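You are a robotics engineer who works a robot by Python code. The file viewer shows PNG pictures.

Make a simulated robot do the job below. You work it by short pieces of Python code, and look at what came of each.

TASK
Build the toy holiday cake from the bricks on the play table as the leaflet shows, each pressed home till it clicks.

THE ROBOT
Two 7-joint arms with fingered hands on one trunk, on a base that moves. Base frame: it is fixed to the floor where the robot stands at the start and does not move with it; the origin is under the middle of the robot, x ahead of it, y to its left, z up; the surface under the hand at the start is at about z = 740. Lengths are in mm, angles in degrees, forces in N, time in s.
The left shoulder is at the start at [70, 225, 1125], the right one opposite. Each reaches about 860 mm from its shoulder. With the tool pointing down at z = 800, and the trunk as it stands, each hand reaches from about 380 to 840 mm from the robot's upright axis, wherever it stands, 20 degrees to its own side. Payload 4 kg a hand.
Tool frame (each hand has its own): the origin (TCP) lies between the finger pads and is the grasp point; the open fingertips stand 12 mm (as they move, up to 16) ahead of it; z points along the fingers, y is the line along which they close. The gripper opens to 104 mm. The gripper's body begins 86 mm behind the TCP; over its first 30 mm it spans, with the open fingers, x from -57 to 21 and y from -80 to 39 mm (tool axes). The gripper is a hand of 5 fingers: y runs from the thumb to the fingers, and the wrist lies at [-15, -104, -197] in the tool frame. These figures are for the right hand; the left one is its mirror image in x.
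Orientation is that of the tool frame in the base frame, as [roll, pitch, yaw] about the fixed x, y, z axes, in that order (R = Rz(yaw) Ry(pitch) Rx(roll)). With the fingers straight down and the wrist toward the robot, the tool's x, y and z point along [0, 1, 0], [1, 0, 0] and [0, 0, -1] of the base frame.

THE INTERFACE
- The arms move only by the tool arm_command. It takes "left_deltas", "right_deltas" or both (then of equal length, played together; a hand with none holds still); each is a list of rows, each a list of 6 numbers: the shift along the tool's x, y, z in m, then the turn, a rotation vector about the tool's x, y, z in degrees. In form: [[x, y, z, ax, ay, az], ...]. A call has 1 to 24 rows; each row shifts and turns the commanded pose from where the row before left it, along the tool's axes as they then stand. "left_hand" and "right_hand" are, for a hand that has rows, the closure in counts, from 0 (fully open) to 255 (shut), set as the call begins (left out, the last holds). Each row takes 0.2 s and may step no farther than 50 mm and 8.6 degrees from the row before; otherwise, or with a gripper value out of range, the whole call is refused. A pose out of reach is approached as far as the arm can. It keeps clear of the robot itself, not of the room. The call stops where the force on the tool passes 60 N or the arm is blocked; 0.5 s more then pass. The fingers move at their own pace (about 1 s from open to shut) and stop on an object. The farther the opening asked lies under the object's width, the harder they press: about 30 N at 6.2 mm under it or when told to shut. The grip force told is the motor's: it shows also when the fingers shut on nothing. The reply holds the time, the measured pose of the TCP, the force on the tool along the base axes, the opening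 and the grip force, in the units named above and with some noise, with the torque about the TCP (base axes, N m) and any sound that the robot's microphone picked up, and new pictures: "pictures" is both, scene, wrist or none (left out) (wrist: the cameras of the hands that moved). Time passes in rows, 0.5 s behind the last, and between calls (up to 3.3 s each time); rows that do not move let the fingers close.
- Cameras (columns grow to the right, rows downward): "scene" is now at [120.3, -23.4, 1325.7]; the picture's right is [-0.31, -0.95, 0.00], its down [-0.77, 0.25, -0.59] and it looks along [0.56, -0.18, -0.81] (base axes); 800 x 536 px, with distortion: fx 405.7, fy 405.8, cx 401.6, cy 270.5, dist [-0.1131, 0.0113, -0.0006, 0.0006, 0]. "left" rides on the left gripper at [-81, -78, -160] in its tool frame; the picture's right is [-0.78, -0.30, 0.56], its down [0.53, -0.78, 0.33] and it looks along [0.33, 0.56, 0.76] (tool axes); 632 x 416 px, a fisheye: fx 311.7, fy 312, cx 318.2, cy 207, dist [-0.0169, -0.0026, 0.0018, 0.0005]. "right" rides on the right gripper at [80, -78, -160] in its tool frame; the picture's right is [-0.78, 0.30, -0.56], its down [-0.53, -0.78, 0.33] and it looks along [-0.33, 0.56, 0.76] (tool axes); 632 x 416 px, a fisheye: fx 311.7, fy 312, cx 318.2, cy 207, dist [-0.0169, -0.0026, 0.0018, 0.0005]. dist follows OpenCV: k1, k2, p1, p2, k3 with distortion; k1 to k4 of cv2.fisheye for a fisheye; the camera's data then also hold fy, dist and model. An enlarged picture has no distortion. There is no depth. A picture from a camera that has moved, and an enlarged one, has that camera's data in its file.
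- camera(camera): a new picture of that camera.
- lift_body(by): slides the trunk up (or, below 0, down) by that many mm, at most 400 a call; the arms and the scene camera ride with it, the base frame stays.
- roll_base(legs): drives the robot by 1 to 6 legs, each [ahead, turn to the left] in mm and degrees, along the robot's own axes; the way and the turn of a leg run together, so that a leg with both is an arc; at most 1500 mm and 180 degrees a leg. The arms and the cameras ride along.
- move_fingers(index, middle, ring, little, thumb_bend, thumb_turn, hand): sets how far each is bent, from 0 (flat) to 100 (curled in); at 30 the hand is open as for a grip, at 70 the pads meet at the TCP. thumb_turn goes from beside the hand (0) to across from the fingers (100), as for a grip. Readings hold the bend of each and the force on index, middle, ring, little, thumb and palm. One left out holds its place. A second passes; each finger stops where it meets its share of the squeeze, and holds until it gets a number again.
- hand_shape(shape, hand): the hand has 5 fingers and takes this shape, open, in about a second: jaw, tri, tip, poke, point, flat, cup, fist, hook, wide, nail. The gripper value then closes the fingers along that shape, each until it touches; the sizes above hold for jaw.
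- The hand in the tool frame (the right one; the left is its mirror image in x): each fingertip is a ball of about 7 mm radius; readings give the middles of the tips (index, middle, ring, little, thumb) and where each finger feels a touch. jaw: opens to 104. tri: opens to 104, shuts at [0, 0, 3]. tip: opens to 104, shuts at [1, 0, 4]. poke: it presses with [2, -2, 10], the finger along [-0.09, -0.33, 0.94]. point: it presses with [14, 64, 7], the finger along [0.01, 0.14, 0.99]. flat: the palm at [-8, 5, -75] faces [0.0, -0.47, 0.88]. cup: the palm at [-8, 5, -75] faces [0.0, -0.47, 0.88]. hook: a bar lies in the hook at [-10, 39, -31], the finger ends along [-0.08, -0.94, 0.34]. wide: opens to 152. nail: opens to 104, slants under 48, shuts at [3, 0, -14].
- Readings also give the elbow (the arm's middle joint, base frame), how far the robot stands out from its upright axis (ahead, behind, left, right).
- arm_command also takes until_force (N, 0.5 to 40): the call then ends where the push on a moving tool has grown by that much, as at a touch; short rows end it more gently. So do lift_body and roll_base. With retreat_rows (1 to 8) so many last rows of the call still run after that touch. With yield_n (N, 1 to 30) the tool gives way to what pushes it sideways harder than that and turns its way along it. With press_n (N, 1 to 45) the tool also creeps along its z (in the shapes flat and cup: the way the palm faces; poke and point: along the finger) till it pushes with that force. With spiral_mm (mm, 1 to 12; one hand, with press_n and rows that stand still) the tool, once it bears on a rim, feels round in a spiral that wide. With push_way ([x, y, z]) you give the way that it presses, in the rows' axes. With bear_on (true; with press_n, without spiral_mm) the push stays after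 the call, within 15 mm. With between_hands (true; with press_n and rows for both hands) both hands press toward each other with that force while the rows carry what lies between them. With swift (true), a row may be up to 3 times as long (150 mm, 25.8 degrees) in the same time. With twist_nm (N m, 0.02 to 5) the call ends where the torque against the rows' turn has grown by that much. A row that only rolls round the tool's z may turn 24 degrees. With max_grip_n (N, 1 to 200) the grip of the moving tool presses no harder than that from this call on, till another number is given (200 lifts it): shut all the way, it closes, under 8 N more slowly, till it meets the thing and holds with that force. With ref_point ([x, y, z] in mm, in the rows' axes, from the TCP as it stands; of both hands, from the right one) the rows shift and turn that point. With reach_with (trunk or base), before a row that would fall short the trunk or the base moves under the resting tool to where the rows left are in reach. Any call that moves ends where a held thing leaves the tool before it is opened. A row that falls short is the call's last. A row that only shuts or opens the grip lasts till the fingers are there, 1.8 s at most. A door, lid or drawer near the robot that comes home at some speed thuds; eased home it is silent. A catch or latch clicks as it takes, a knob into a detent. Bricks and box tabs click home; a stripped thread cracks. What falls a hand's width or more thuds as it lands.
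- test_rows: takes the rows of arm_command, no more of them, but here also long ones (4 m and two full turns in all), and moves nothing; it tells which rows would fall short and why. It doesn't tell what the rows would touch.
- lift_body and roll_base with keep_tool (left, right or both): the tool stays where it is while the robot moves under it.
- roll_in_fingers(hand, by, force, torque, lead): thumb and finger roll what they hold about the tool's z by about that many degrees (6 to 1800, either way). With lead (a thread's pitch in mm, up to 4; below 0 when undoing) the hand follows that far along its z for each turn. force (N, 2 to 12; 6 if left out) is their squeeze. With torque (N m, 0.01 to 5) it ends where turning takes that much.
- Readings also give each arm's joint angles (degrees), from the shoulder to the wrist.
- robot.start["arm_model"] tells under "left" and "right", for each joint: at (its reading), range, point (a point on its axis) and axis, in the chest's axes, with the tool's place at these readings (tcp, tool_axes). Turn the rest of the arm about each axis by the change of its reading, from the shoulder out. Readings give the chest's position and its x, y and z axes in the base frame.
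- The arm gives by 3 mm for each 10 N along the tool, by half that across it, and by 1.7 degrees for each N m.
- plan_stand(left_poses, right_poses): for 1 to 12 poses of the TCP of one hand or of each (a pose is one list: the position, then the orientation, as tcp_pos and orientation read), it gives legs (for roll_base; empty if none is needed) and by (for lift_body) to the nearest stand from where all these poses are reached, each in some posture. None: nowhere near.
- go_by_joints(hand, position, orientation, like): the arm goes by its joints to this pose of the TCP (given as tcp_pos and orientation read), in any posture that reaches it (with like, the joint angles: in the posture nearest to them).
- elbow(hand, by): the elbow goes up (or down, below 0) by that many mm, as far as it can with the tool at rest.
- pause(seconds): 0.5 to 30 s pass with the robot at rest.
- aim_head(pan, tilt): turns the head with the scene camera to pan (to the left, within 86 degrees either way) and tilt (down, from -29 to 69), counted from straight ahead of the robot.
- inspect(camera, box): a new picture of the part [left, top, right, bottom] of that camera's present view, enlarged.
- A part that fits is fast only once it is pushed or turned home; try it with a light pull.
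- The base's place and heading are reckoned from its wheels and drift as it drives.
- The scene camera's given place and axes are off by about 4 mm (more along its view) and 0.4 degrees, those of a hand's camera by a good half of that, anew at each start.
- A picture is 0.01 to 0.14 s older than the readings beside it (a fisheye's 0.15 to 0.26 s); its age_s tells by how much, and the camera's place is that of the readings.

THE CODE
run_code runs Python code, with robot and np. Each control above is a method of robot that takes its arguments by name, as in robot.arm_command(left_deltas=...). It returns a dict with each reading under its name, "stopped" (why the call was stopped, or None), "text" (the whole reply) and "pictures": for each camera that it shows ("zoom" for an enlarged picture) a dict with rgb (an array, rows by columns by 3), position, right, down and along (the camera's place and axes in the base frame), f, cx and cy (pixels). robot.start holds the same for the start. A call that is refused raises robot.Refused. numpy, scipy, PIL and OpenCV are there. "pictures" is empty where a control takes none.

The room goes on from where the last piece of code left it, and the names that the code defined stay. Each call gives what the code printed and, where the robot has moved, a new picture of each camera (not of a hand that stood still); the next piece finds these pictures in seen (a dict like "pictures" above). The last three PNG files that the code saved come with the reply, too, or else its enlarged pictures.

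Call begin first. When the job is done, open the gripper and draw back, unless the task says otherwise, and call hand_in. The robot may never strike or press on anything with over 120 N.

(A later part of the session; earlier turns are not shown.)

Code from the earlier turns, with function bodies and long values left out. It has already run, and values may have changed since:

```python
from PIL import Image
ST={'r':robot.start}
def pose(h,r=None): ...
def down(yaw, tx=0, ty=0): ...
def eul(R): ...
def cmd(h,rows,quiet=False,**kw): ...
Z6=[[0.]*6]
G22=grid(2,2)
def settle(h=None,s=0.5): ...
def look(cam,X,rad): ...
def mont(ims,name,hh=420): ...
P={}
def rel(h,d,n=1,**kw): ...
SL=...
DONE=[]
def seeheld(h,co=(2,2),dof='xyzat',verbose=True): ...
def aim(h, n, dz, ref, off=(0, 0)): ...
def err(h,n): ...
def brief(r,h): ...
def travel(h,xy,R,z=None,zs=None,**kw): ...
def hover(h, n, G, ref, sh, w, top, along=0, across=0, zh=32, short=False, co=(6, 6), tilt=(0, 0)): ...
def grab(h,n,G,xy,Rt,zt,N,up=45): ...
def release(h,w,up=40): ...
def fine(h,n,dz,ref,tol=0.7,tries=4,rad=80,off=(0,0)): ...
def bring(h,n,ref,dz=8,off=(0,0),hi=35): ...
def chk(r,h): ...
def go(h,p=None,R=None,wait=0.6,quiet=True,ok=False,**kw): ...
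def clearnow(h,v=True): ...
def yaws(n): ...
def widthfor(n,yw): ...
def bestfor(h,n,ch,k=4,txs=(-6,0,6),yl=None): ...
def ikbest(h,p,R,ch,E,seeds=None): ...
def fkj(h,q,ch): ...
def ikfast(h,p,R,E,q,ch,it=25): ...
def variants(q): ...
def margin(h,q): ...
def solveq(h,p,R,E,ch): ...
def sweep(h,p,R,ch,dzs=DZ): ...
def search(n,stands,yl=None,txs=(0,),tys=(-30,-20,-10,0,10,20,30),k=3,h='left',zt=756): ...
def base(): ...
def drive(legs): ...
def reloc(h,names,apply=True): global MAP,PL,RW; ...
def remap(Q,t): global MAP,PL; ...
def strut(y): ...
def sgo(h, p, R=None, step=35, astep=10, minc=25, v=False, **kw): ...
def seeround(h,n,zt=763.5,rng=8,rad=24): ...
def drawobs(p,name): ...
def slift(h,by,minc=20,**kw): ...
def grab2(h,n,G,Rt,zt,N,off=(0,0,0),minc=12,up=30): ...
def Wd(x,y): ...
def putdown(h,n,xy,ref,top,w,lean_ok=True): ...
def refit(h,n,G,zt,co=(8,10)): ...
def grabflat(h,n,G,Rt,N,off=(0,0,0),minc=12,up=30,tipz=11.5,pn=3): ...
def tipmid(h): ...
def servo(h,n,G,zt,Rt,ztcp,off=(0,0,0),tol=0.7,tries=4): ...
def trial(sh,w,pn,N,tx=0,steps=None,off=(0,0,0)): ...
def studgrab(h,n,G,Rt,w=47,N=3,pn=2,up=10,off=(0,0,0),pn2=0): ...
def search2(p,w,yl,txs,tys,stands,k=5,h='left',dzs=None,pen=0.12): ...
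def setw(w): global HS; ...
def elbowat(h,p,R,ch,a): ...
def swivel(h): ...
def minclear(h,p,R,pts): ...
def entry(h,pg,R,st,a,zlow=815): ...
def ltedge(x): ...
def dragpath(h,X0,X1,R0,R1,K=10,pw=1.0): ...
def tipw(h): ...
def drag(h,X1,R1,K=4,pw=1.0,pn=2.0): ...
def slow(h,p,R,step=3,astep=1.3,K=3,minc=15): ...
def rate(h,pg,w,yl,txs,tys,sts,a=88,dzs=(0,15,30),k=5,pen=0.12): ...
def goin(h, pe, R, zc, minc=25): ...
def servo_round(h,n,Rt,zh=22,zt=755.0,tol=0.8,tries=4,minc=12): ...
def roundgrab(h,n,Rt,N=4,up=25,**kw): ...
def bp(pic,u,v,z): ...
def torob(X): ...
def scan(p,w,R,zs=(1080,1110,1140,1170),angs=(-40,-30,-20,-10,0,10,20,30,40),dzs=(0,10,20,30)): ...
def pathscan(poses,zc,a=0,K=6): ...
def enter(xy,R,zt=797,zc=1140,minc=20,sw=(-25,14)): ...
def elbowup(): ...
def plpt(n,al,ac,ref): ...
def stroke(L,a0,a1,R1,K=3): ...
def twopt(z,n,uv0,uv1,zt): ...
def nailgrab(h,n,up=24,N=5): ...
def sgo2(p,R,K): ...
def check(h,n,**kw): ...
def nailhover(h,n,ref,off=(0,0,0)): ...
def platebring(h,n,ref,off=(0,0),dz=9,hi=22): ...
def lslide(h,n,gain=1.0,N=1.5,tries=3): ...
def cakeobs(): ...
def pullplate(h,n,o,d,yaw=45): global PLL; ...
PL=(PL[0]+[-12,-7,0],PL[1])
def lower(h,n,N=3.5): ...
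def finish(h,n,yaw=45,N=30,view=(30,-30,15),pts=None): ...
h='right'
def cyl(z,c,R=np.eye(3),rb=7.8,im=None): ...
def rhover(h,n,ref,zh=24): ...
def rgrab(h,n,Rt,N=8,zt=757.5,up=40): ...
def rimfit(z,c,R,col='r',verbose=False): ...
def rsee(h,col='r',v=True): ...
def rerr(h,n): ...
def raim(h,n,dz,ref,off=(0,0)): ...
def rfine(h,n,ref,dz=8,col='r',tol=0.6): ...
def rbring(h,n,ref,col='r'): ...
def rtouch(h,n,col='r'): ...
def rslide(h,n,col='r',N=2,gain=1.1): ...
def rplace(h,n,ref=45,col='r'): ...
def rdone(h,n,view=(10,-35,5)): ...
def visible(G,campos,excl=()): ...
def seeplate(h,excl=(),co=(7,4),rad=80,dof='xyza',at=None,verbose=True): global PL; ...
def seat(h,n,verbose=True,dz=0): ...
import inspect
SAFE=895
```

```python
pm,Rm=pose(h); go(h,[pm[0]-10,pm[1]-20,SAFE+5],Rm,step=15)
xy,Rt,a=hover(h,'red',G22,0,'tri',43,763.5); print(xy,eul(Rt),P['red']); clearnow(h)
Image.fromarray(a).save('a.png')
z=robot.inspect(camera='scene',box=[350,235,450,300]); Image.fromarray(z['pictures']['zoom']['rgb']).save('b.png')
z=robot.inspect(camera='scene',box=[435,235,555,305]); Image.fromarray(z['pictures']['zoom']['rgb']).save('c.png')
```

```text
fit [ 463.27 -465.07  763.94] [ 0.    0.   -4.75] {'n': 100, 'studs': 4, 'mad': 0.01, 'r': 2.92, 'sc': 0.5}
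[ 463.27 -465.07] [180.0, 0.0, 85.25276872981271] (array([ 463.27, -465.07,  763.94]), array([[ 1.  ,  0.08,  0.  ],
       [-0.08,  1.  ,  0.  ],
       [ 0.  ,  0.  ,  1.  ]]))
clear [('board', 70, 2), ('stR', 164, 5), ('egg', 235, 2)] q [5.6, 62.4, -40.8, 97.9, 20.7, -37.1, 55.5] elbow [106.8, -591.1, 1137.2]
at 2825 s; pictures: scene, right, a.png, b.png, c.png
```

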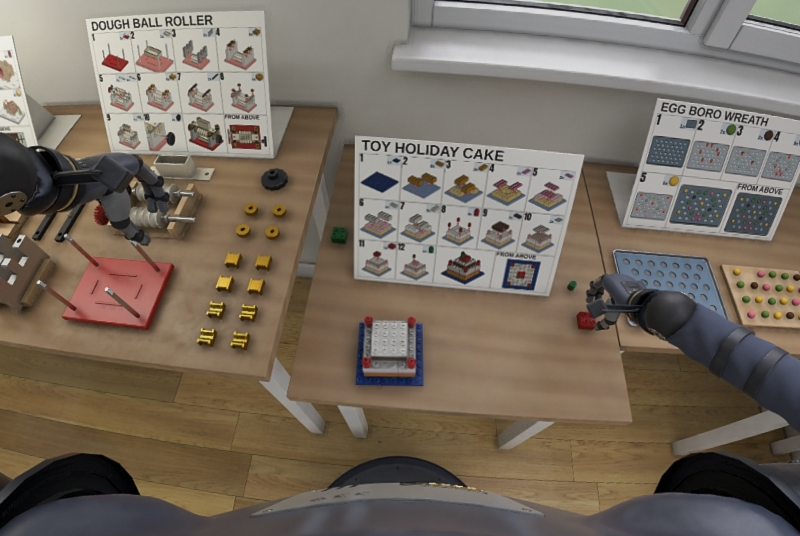

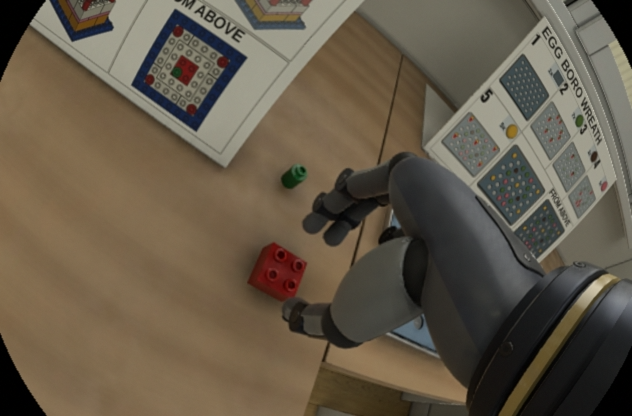

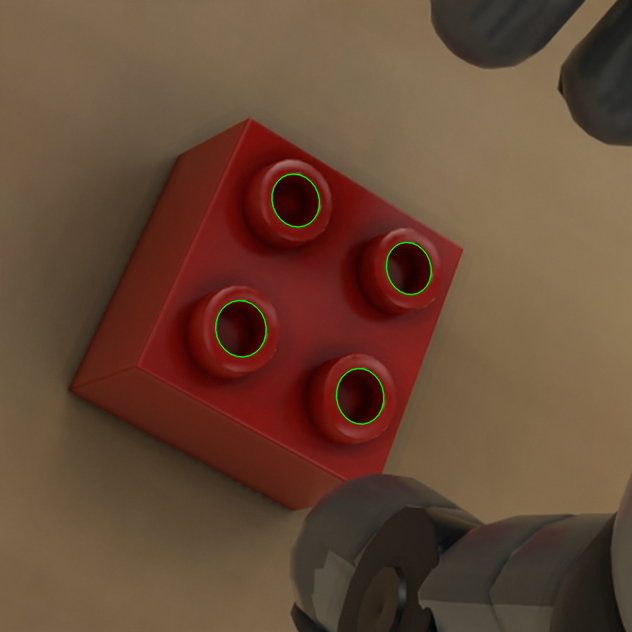

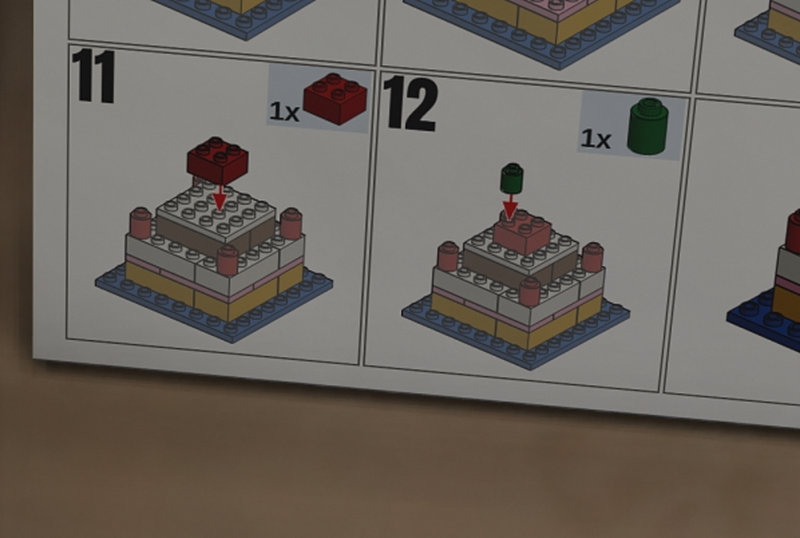

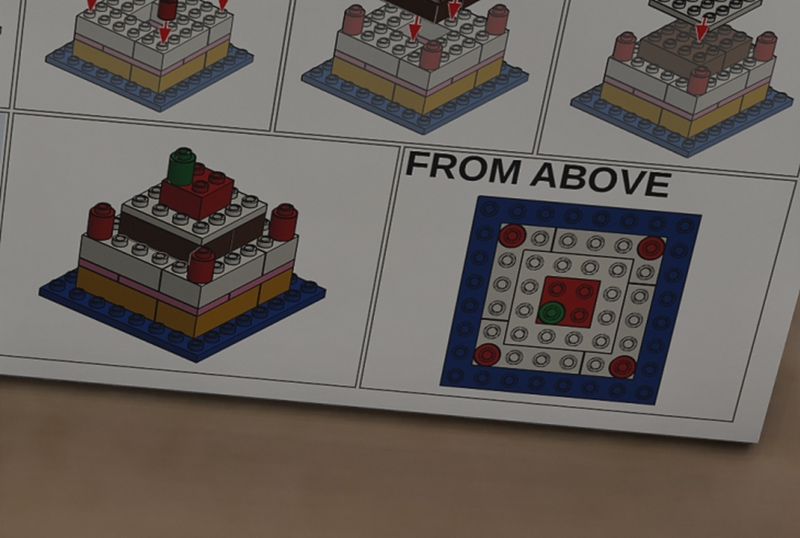

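```python
a=grab(h,'red',G22,xy,Rt,758.5,18); brief(ST['r'],h); print(ST['r'][h+'_fingertips'])
Image.fromarray(a).save('a.png')
```

```text
r t=2829.7 p=[462.8, -465.7, 760.7] F=[0.3, 0.4, 0.0] w=25.2 gf=17.8 ff=[9.4, 7.7, 0.0, 0.1, 17.1, 0.1] {'right_mean force': [0.32, -0.07, 0.18], 'right_touch': [[9.5, 14.3, 3.9], [-8.7, 15.0, 2.9], None, None, [0.0, -17.0, 2.9]], 'stops so far': 4}
r t=2831.1 p=[461.1, -463.7, 805.2] F=[0.1, -0.1, -0.2] w=23.4 gf=17.6 ff=[9.7, 7.7, 0.0, 0.0, 17.3, 0.1] {'right_touch': [[7.4, 14.4, 3.7], [-9.2, 15.4, 3.5], None, None, [-0.5, -17.3, 2.8]], 'stops so far': 4}
held in tool [-0.49 -0.8  -4.52] rpy [-1.3   1.17 -3.03] (4, 0.01)
r t=2831.6 p=[461.2, -464.0, 805.0] F=[1.2, -0.4, -0.1] w=23.4 gf=18.2 ff=[9.6, 7.7, 0.1, 0.1, 17.3, 0.1] {'right_mean force': [0.37, -0.19, -0.35], 'right_touch': [[7.5, 14.4, 4.2], [-9.5, 14.7, 4.4], None, None, [-0.3, -16.8, 2.4]], 'stops so far': 4}
[[7.5, 19.0, 4.6], [-9.0, 19.8, 4.2], [-24.8, -5.1, -65.7], [-37.8, -5.2, -70.4], [0.1, -21.9, 3.6]]
at 2832 s; pictures: scene, right, a.png
```

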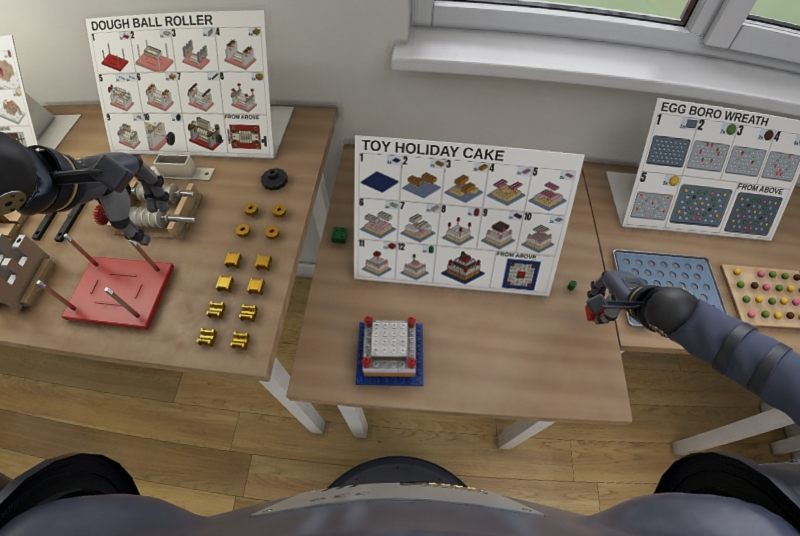

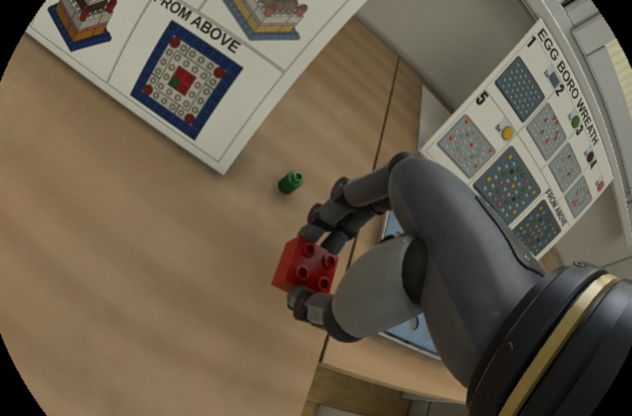

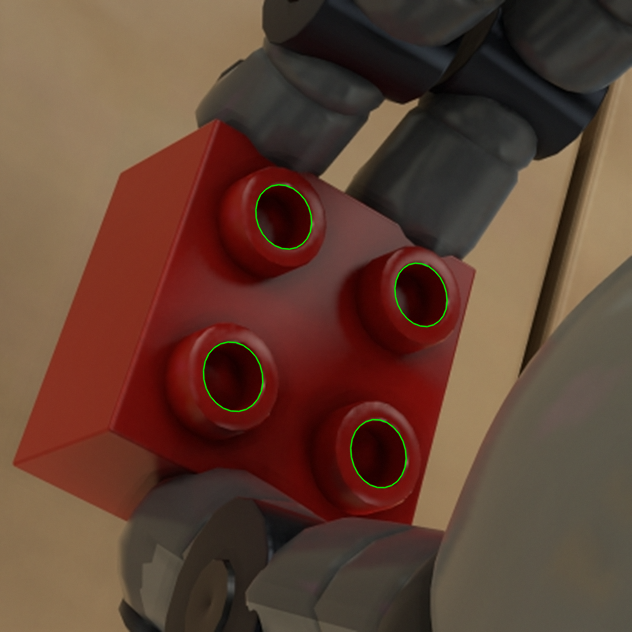

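```python
a,b,e=bring(h,'red',0,dz=8); clearnow(h); mont([a,b],'a.png',500)
```

```text
plate [393.6  -59.99 751.11] yaw -0.15 moved [ 1.22  0.47 -0.1 ] 33 34 0.11
red off xyz [-1.21 -0.89 36.01] yaw 0.32 lean [-0.34  0.11]
red off xyz [-1.67 -0.34  7.98] yaw -0.14 lean [0.06 0.09]
red off xyz [0.26 0.85 7.9 ] yaw 0.00 lean [-0.23  0.27]
red off xyz [0.29 0.55 9.03] yaw 0.53 lean [-0.23 -0.15]
clear [('cake', 10, 1), ('board', 139, 0), ('ltable', 163, 20)] q [17.0, 13.6, -65.6, 108.4, -13.7, -87.6, 69.4] elbow [173.9, -364.7, 996.0]
at 2842 s; pictures: scene, right, a.png
```

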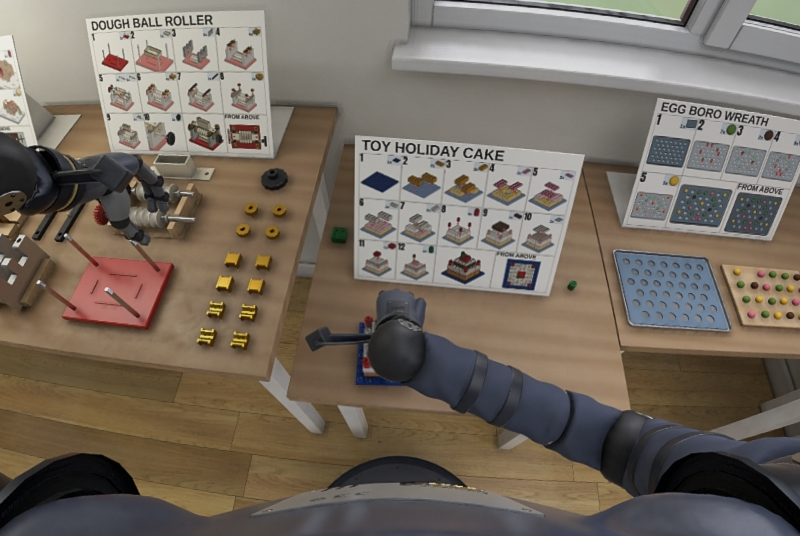

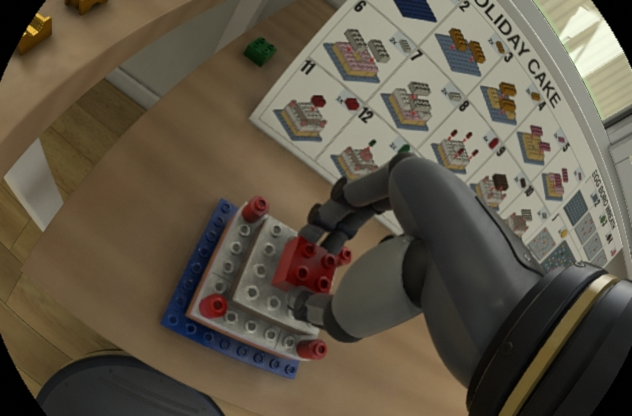

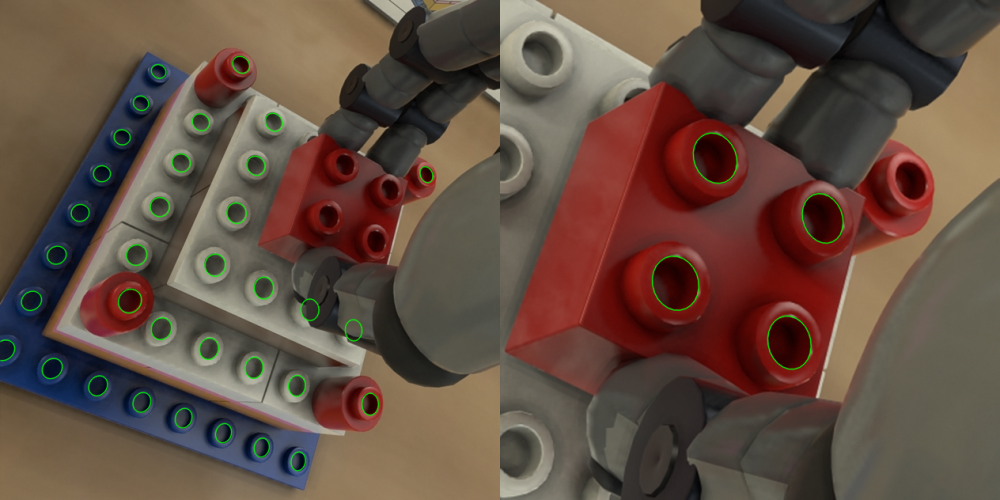

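```python
a,b,e=lower(h,'red'); brief(ST['r'],h); mont([a,b],'a.png',500)
```

```text
red off xyz [0.29 0.55 9.03] yaw 0.53 lean [-0.23 -0.15]
red off xyz [0.1  0.05 3.07] yaw -0.14 lean [-0.37  0.5 ]
r t=2844.7 p=[395.3, -59.8, 838.9] F=[0.4, -1.5, 0.7] w=24.2 gf=18.0 ff=[10.3, 8.0, 0.0, 0.0, 18.2, 0.0] {'right_mean force': [-0.18, 0.13, 0.08], 'right_touch': [[7.9, 14.1, 4.2], [-8.6, 15.1, 4.0], None, None, [0.5, -17.6, 2.7]], 'stops so far': 4}
at 2845 s; pictures: scene, right, a.png
```

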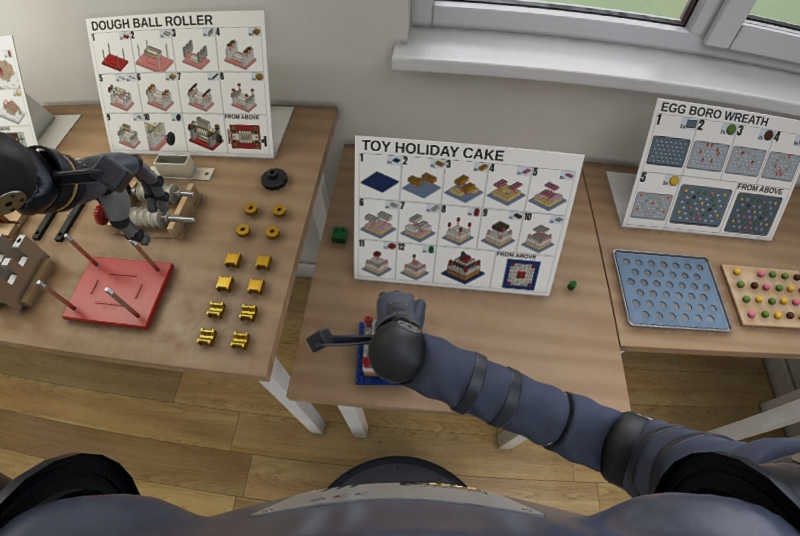

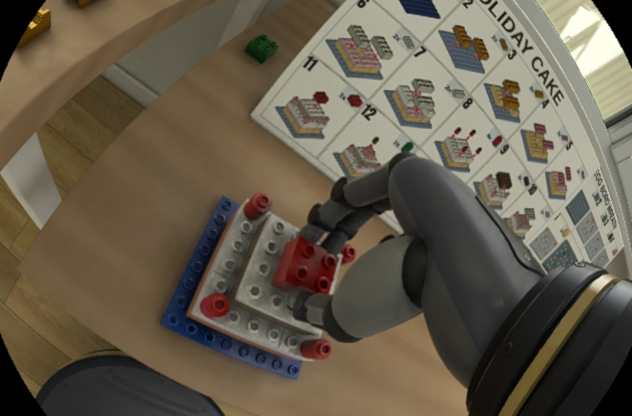

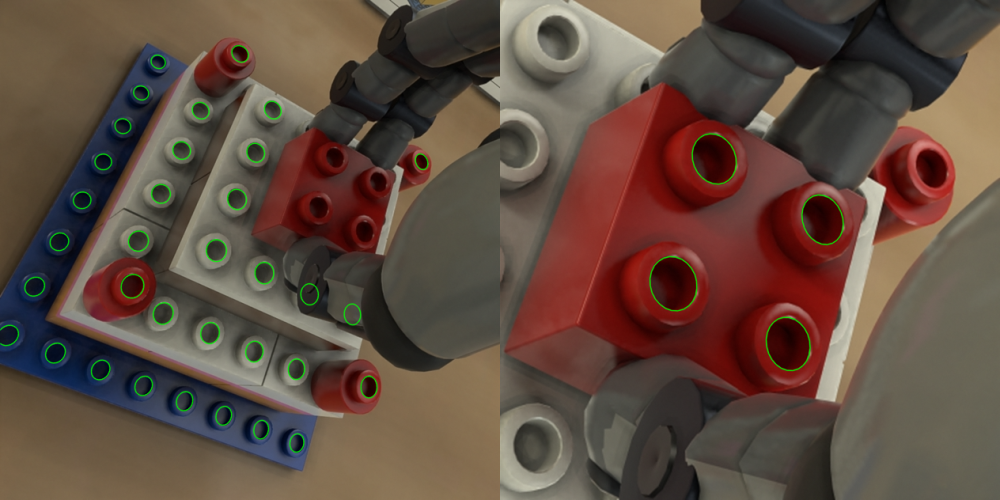

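```python
r=cmd(h,Z6*12,press_n=16); settle(); a=seeplate(h,['red']); b=seeheld(h); err(h,'red'); mont([a,b],'a.png',500)
```

```text
r t=2847.2 p=[396.2, -59.8, 833.8] F=[-2.7, -1.3, 16.0] w=25.7 gf=18.2 ff=[9.9, 8.1, 0.0, 0.0, 20.5, 0.0] {'right_mean force': [-2.04, -1.87, 13.27], 'right_touch': [[9.0, 12.6, 3.2], [-10.5, 14.5, 2.1], None, None, [0.1, -18.1, 2.9]], 'heard': 'click', 'stops so far': 4}
plate [393.73 -60.46 750.51] yaw 0.01 moved [-0.12 -0.26 -0.19] 32 34 0.08
held in tool [-0.57 -2.01 -6.03] rpy [-0.49 -0.18  0.04] (4, 0.01)
red off xyz [ 0.33 -0.04 -0.34] yaw 0.04 lean [-0.19  0.49]
at 2848 s; pictures: scene, right, a.png
```

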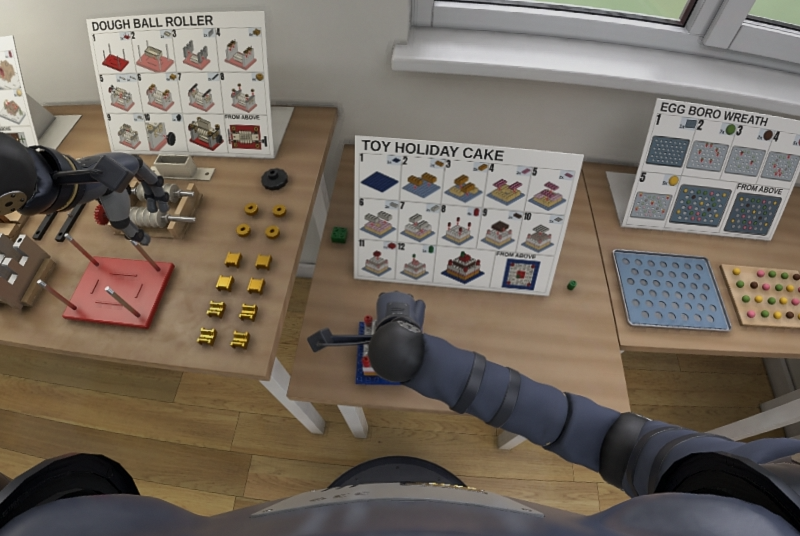

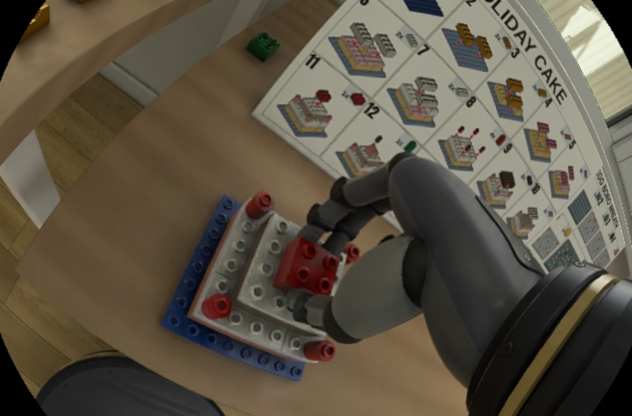

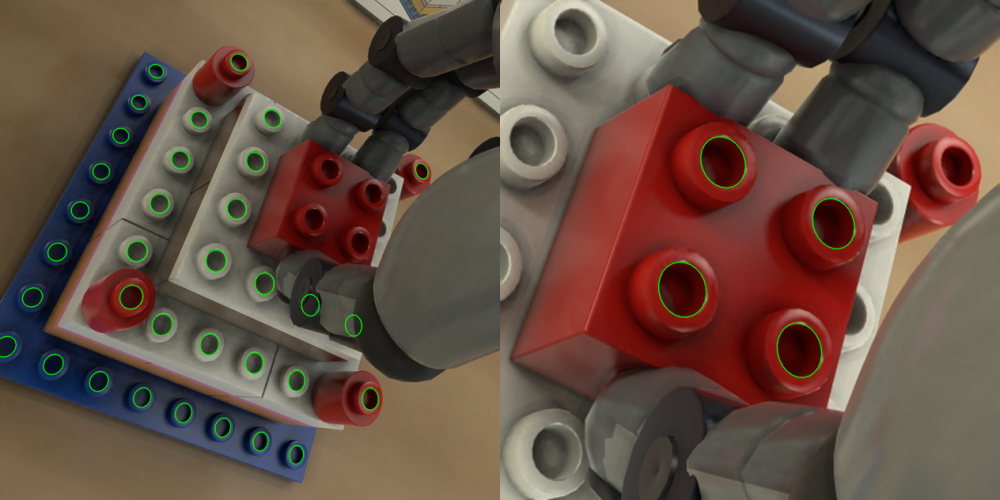

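```python
chk(rel(h,[0,0,3],n=3,quiet=True),h); release(h,46,up=35); a=check(h,'red'); DONE.append('red'); cakeobs(); SAFE=900
Rt,b=rhover(h,'g',-10); print(P['g']); clearnow(h); mont([a,b],'a.png',500)
```

```text
plate [394.93 -60.   750.64] yaw 0.01 moved [1.19 0.46 0.13] 33 34 0.07
red seat [ 0.18 -0.18 -0.63] yaw 0.07 lean [-0.28  0.52] (4, 0.01) (10, 0.01)
clear [('board', 34, 4), ('stR', 100, 20), ('egg', 177, 8)] q [16.7, 48.2, -36.6, 85.7, 24.1, -46.7, 44.8] elbow [157.8, -542.5, 1083.4]
fit [ 547.21 -451.79  763.5 ] [0.   0.   0.77] {'n': 26, 'studs': 1, 'mad': 0.01, 'r': 2.91, 'sc': 0.5}
fit [ 545.39 -451.69  763.5 ] [0.   0.   0.77] {'n': 26, 'studs': 1, 'mad': 0.01, 'r': 2.91, 'sc': 0.5}
(array([ 545.39, -451.69,  763.5 ]), array([[ 1.  , -0.01,  0.  ],
       [ 0.01,  1.  ,  0.  ],
       [ 0.  ,  0.  ,  1.  ]]))
clear [('board', 30, 5), ('stR', 93, 20), ('egg', 174, 8)] q [17.2, 46.1, -37.4, 81.6, 23.6, -44.0, 43.4] elbow [161.0, -533.7, 1078.9]
at 2862 s; pictures: scene, right, a.png
```

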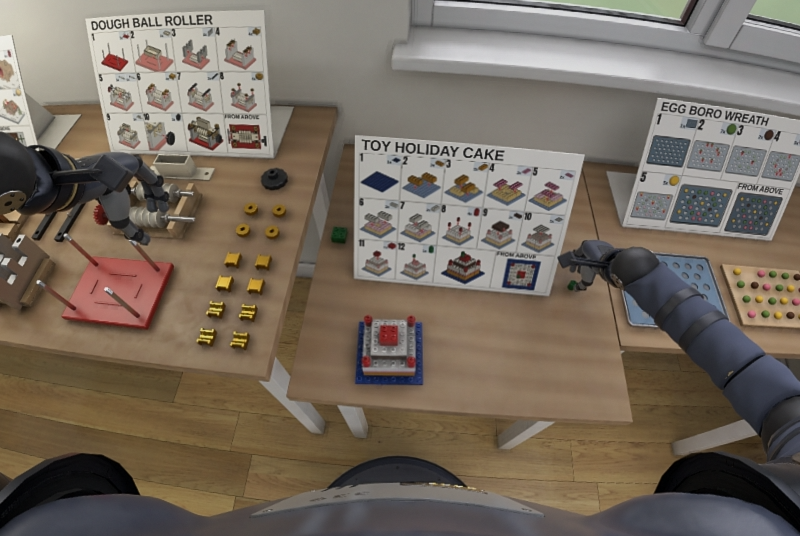

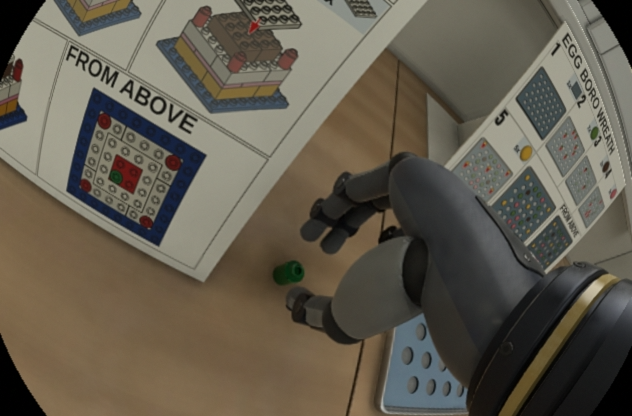

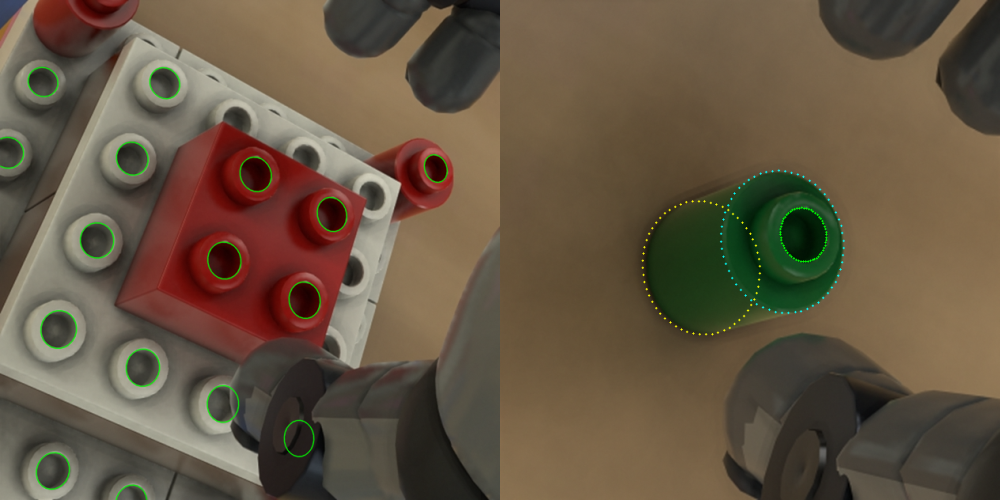

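```python
a=rgrab(h,'g',Rt,zt=758.0); b=rsee(h,'g'); clearnow(h); mont([a,b],'a.png',500)
```

```text
fit [ 546.29 -451.55  763.5 ] [0.   0.   0.77] {'n': 26, 'studs': 1, 'mad': 0.02, 'r': 2.9, 'sc': 0.5}
low off [ 0.24 -0.05  0.  ]
r t=2866.1 p=[545.9, -451.9, 757.2] F=[0.0, -0.5, -0.1] w=6.5 gf=8.0 ff=[3.7, 4.5, 0.0, 0.0, 7.8, 0.0] {'right_mean force': [0.27, 0.14, 0.01], 'right_touch': [[6.1, 4.9, 4.0], [-5.3, 4.8, 4.0], None, None, [0.7, -8.4, 3.6]], 'stops so far': 4}
[[9.3, 8.5, 3.7], [-9.1, 9.3, 3.7], [-24.2, -7.1, -61.2], [-35.9, -6.5, -67.2], [1.3, -13.2, 2.6]]
r t=2869.3 p=[545.5, -452.4, 799.0] F=[0.2, -0.2, -0.7] w=6.5 gf=8.3 ff=[4.2, 4.9, 0.0, 0.1, 7.8, 0.0] {'right_mean force': [0.2, 0.21, 0.1], 'right_touch': [[6.7, 6.0, 3.4], [-5.8, 5.2, 4.1], None, None, [-0.2, -8.0, 3.0]], 'stops so far': 4}
!! rim poor
held in tool [ 0.47 -0.22 -6.3 ] lean [ 0. -0.] None
!! rim poor
held in tool [ 0.51 -0.21 -6.3 ] lean [ 0. -0.] None
clear [('board', 34, 5), ('stR', 98, 20), ('egg', 174, 8)] q [16.9, 47.7, -36.3, 85.0, 24.5, -46.5, 43.5] elbow [157.6, -541.1, 1083.2]
at 2869 s; pictures: scene, right, a.png
```

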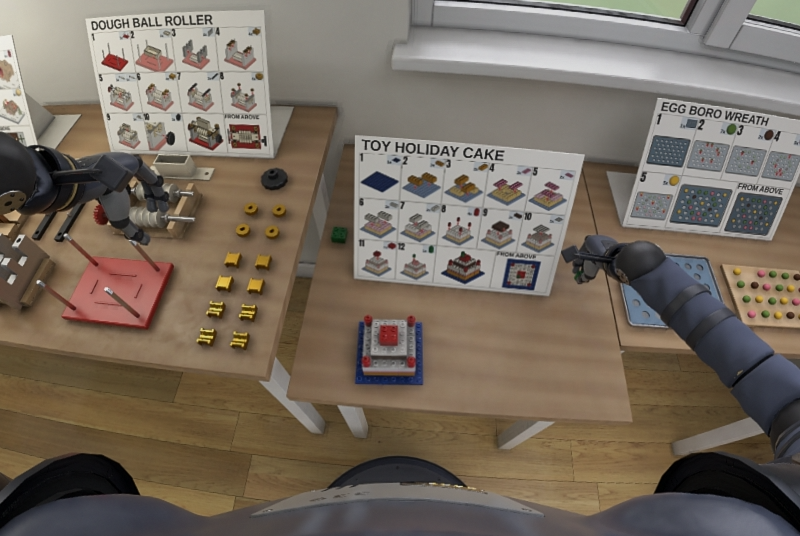

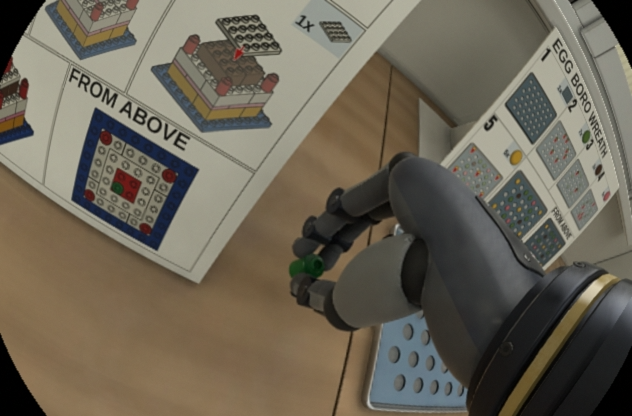

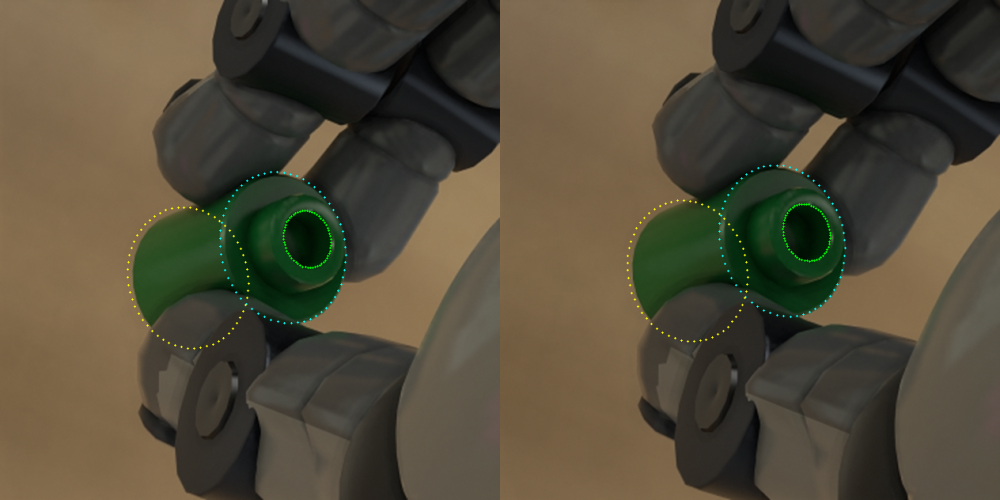

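```python
src=inspect.getsource(rimfit).replace("if v[:10].min()<0.3: continue","if v[:10].min()<(0.3 if col=='r' else 0.08): continue").replace("else v<0.14","else v<0.04")
exec(src); b=rsee(h,'g'); Image.fromarray(b).save('a.png')
```

```text
held in tool [ 0.51 -0.21 -6.3 ] lean [0.24 1.95] 24
at 2869 s; pictures: a.png
```

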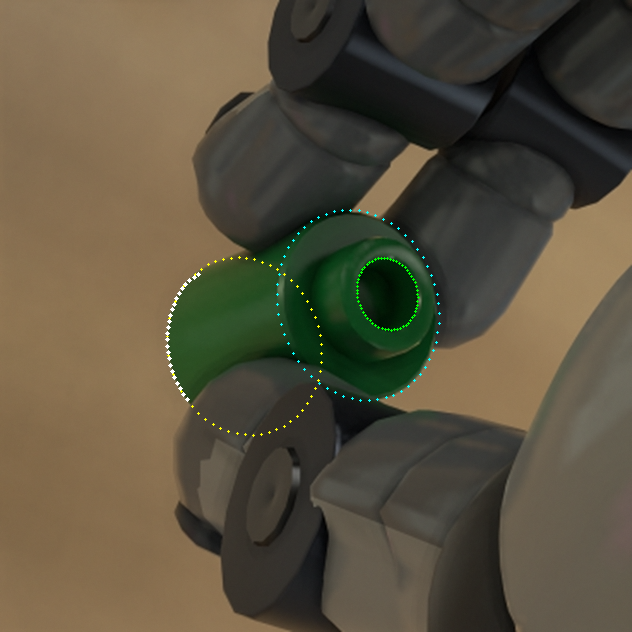

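```python
pm,Rm=pose(h); go(h,[440,-460,860],Rm,step=15,wait=0); go(h,[410,-400,SAFE],down(20),step=20); clearnow(h)
a,b,e=rbring(h,'grn',45,'g'); clearnow(h); mont([a,b],'a.png',500)
```

```text
clear [('board', 143, 0), ('stR', 149, 3), ('cake', 280, 2)] q [0.3, 77.6, -34.6, 120.7, 37.8, -35.6, 35.9] elbow [92.9, -624.7, 1220.7]
plate [393.44 -60.24 751.34] yaw 0.03 moved [-1.49 -0.24  0.7 ] 30 34 0.07
grn bottom off [ 0.75 -1.09 28.08] lean [1.32 0.64]
grn bottom off [ 0.65 -1.56  8.24] lean [-0.09  0.6 ]
grn bottom off [-0.42  1.41  8.21] lean [ 0.63 -2.79]
grn bottom off [ 0.99 -0.9   7.1 ] lean [-0.65  1.01]
grn bottom off [-0.37  0.82  8.2 ] lean [0.08 0.09]
clear [('cake', 8, 1), ('ltable', 141, 3), ('stL', 172, 8)] q [20.8, 22.6, -60.9, 112.8, 15.8, -67.4, 23.3] elbow [192.9, -413.1, 1012.9]
at 2883 s; pictures: scene, right, a.png
```

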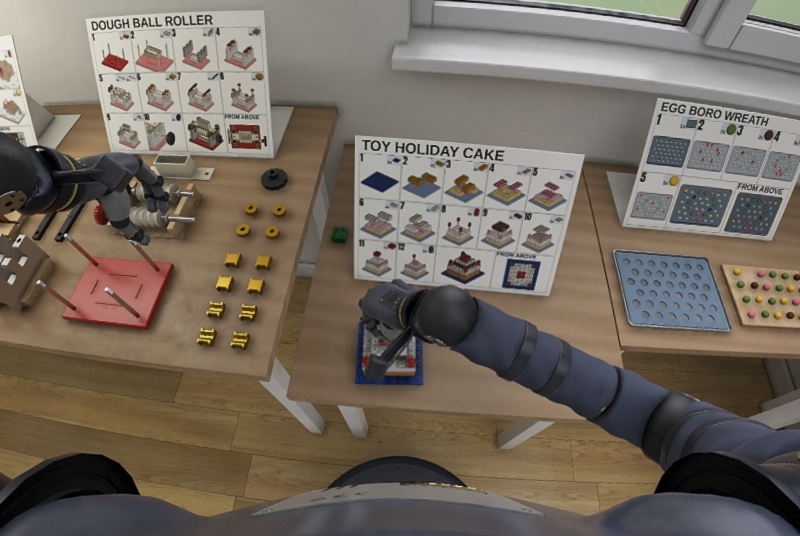

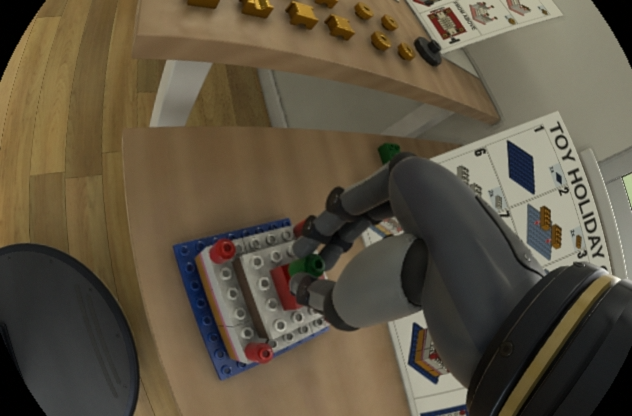

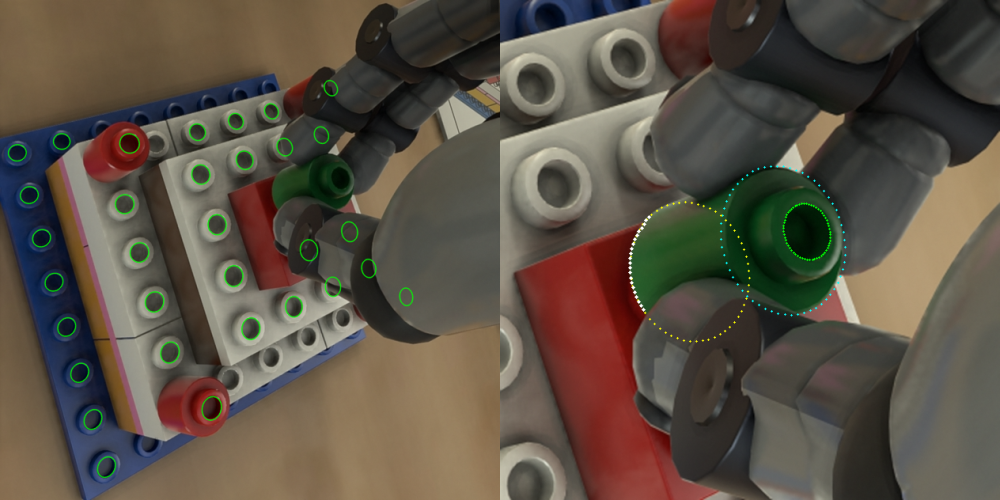

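```python
a,b,e=rtouch(h,'grn','g'); mont([a,b],'a.png',500)
```

```text
grn bottom off [-0.37  0.82  8.2 ] lean [0.08 0.09]
r t=2885.3 p=[386.7, -51.6, 857.1] F=[0.1, 0.5, 0.2] w=6.6 gf=8.7 ff=[5.0, 4.9, 0.0, 0.0, 7.1, 0.1] STOP=stopped in row 10 (right hand): the force on the tool changed by as much as was asked; the {'right_touch': [[5.3, 6.4, 4.4], [-5.2, 5.7, 3.9], None, None, [-0.3, -7.6, 2.5]], 'stops so far': 4}
grn bottom off [ 0.52 -0.    2.79] lean [0.33 0.58]
at 2886 s; pictures: scene, right, a.png
```

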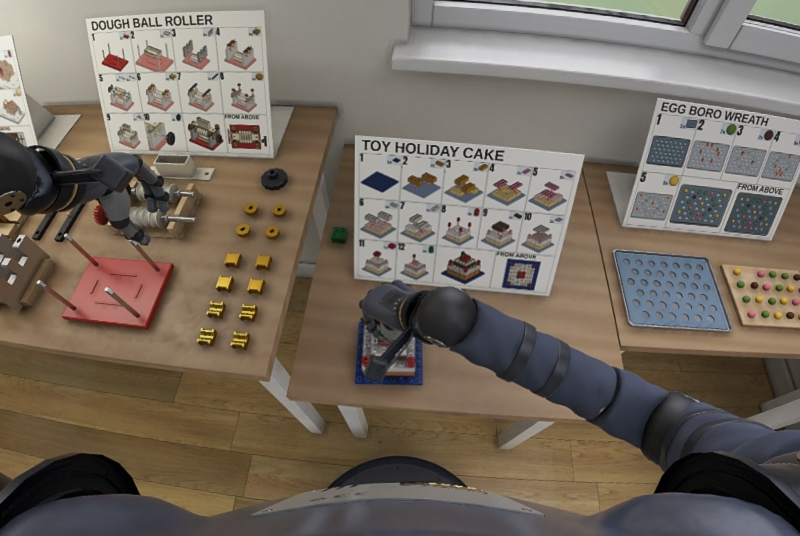

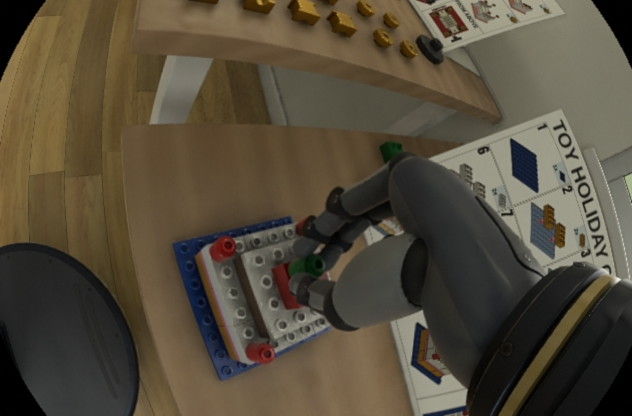

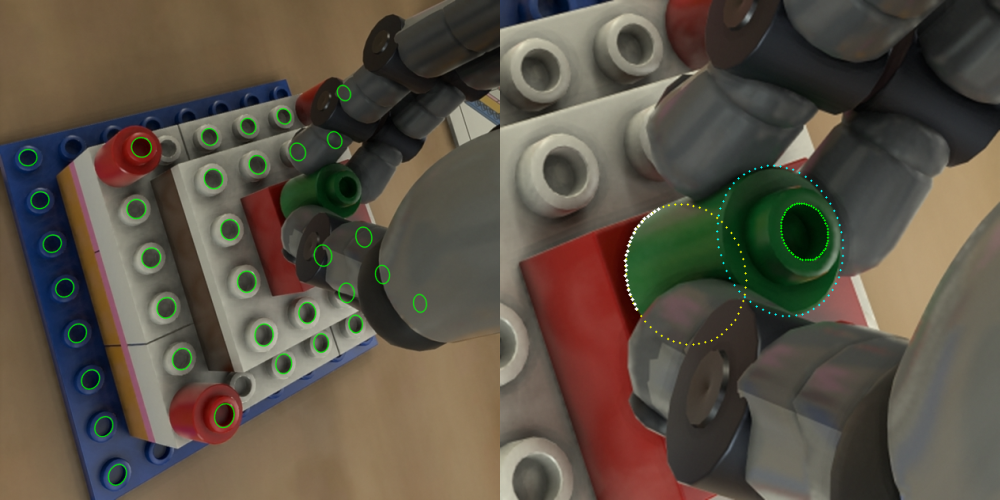

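```python
r=cmd(h,Z6*10,press_n=9); settle(); a=seeplate(h,['grn']); b=rsee(h,'g'); rerr(h,'grn'); mont([a,b],'a.png',500)
```

```text
r t=2888.2 p=[386.9, -51.0, 854.0] F=[-2.4, -0.7, 9.0] w=6.9 gf=8.3 ff=[4.9, 5.7, 0.0, 0.0, 9.6, 0.0] {'right_mean force': [-1.28, -0.48, 6.95], 'right_touch': [[5.5, 4.9, 3.6], [-5.9, 5.8, 3.8], None, None, [0.3, -7.7, 3.1]], 'heard': 'click', 'stops so far': 4}
plate [394.45 -59.3  752.59] yaw 0.06 moved [0.44 0.32 0.73] 26 34 0.07
held in tool [-0.38  0.16 -6.36] lean [-0.86  0.47] 25
grn bottom off [ 1.28 -0.08 -1.23] lean [-0.86  0.47]
at 2889 s; pictures: scene, right, a.png
```

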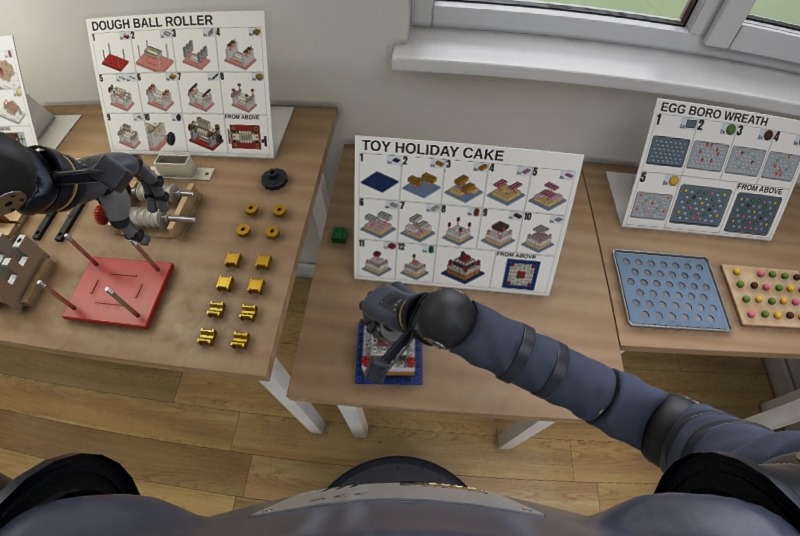

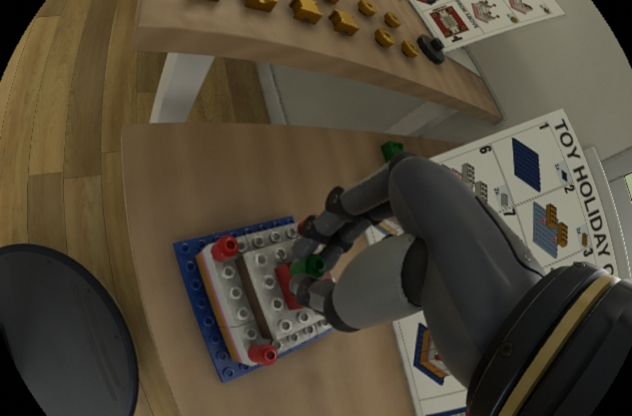

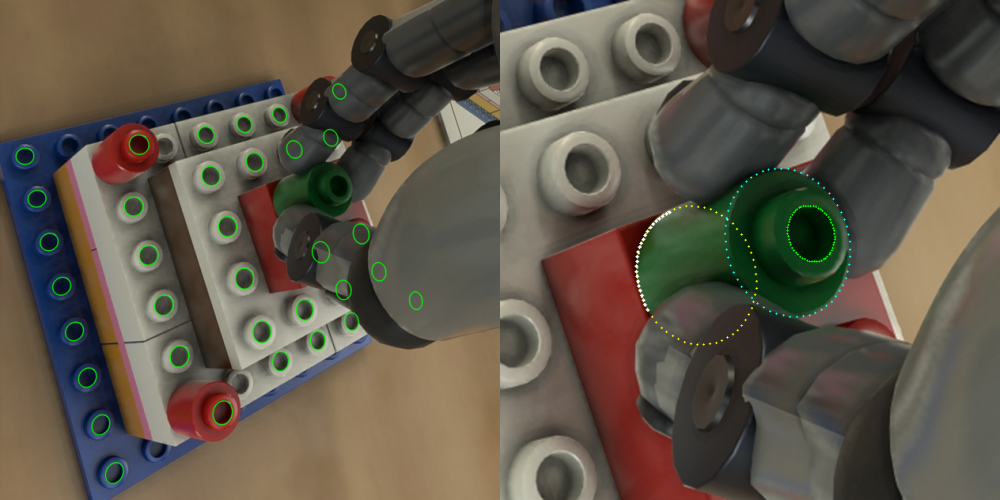

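```python
a=rdone(h,'grn'); cakeobs(); SAFE=915
z=look(h,PL[0]+[0,0,50],85); mont([a,z['rgb']],'a.png',632)
```

```text
plate [394.57 -59.3  751.18] yaw -0.01 moved [ 0.12 -0.   -1.42] 36 38 0.09
at 2895 s; pictures: scene, right, a.png
```

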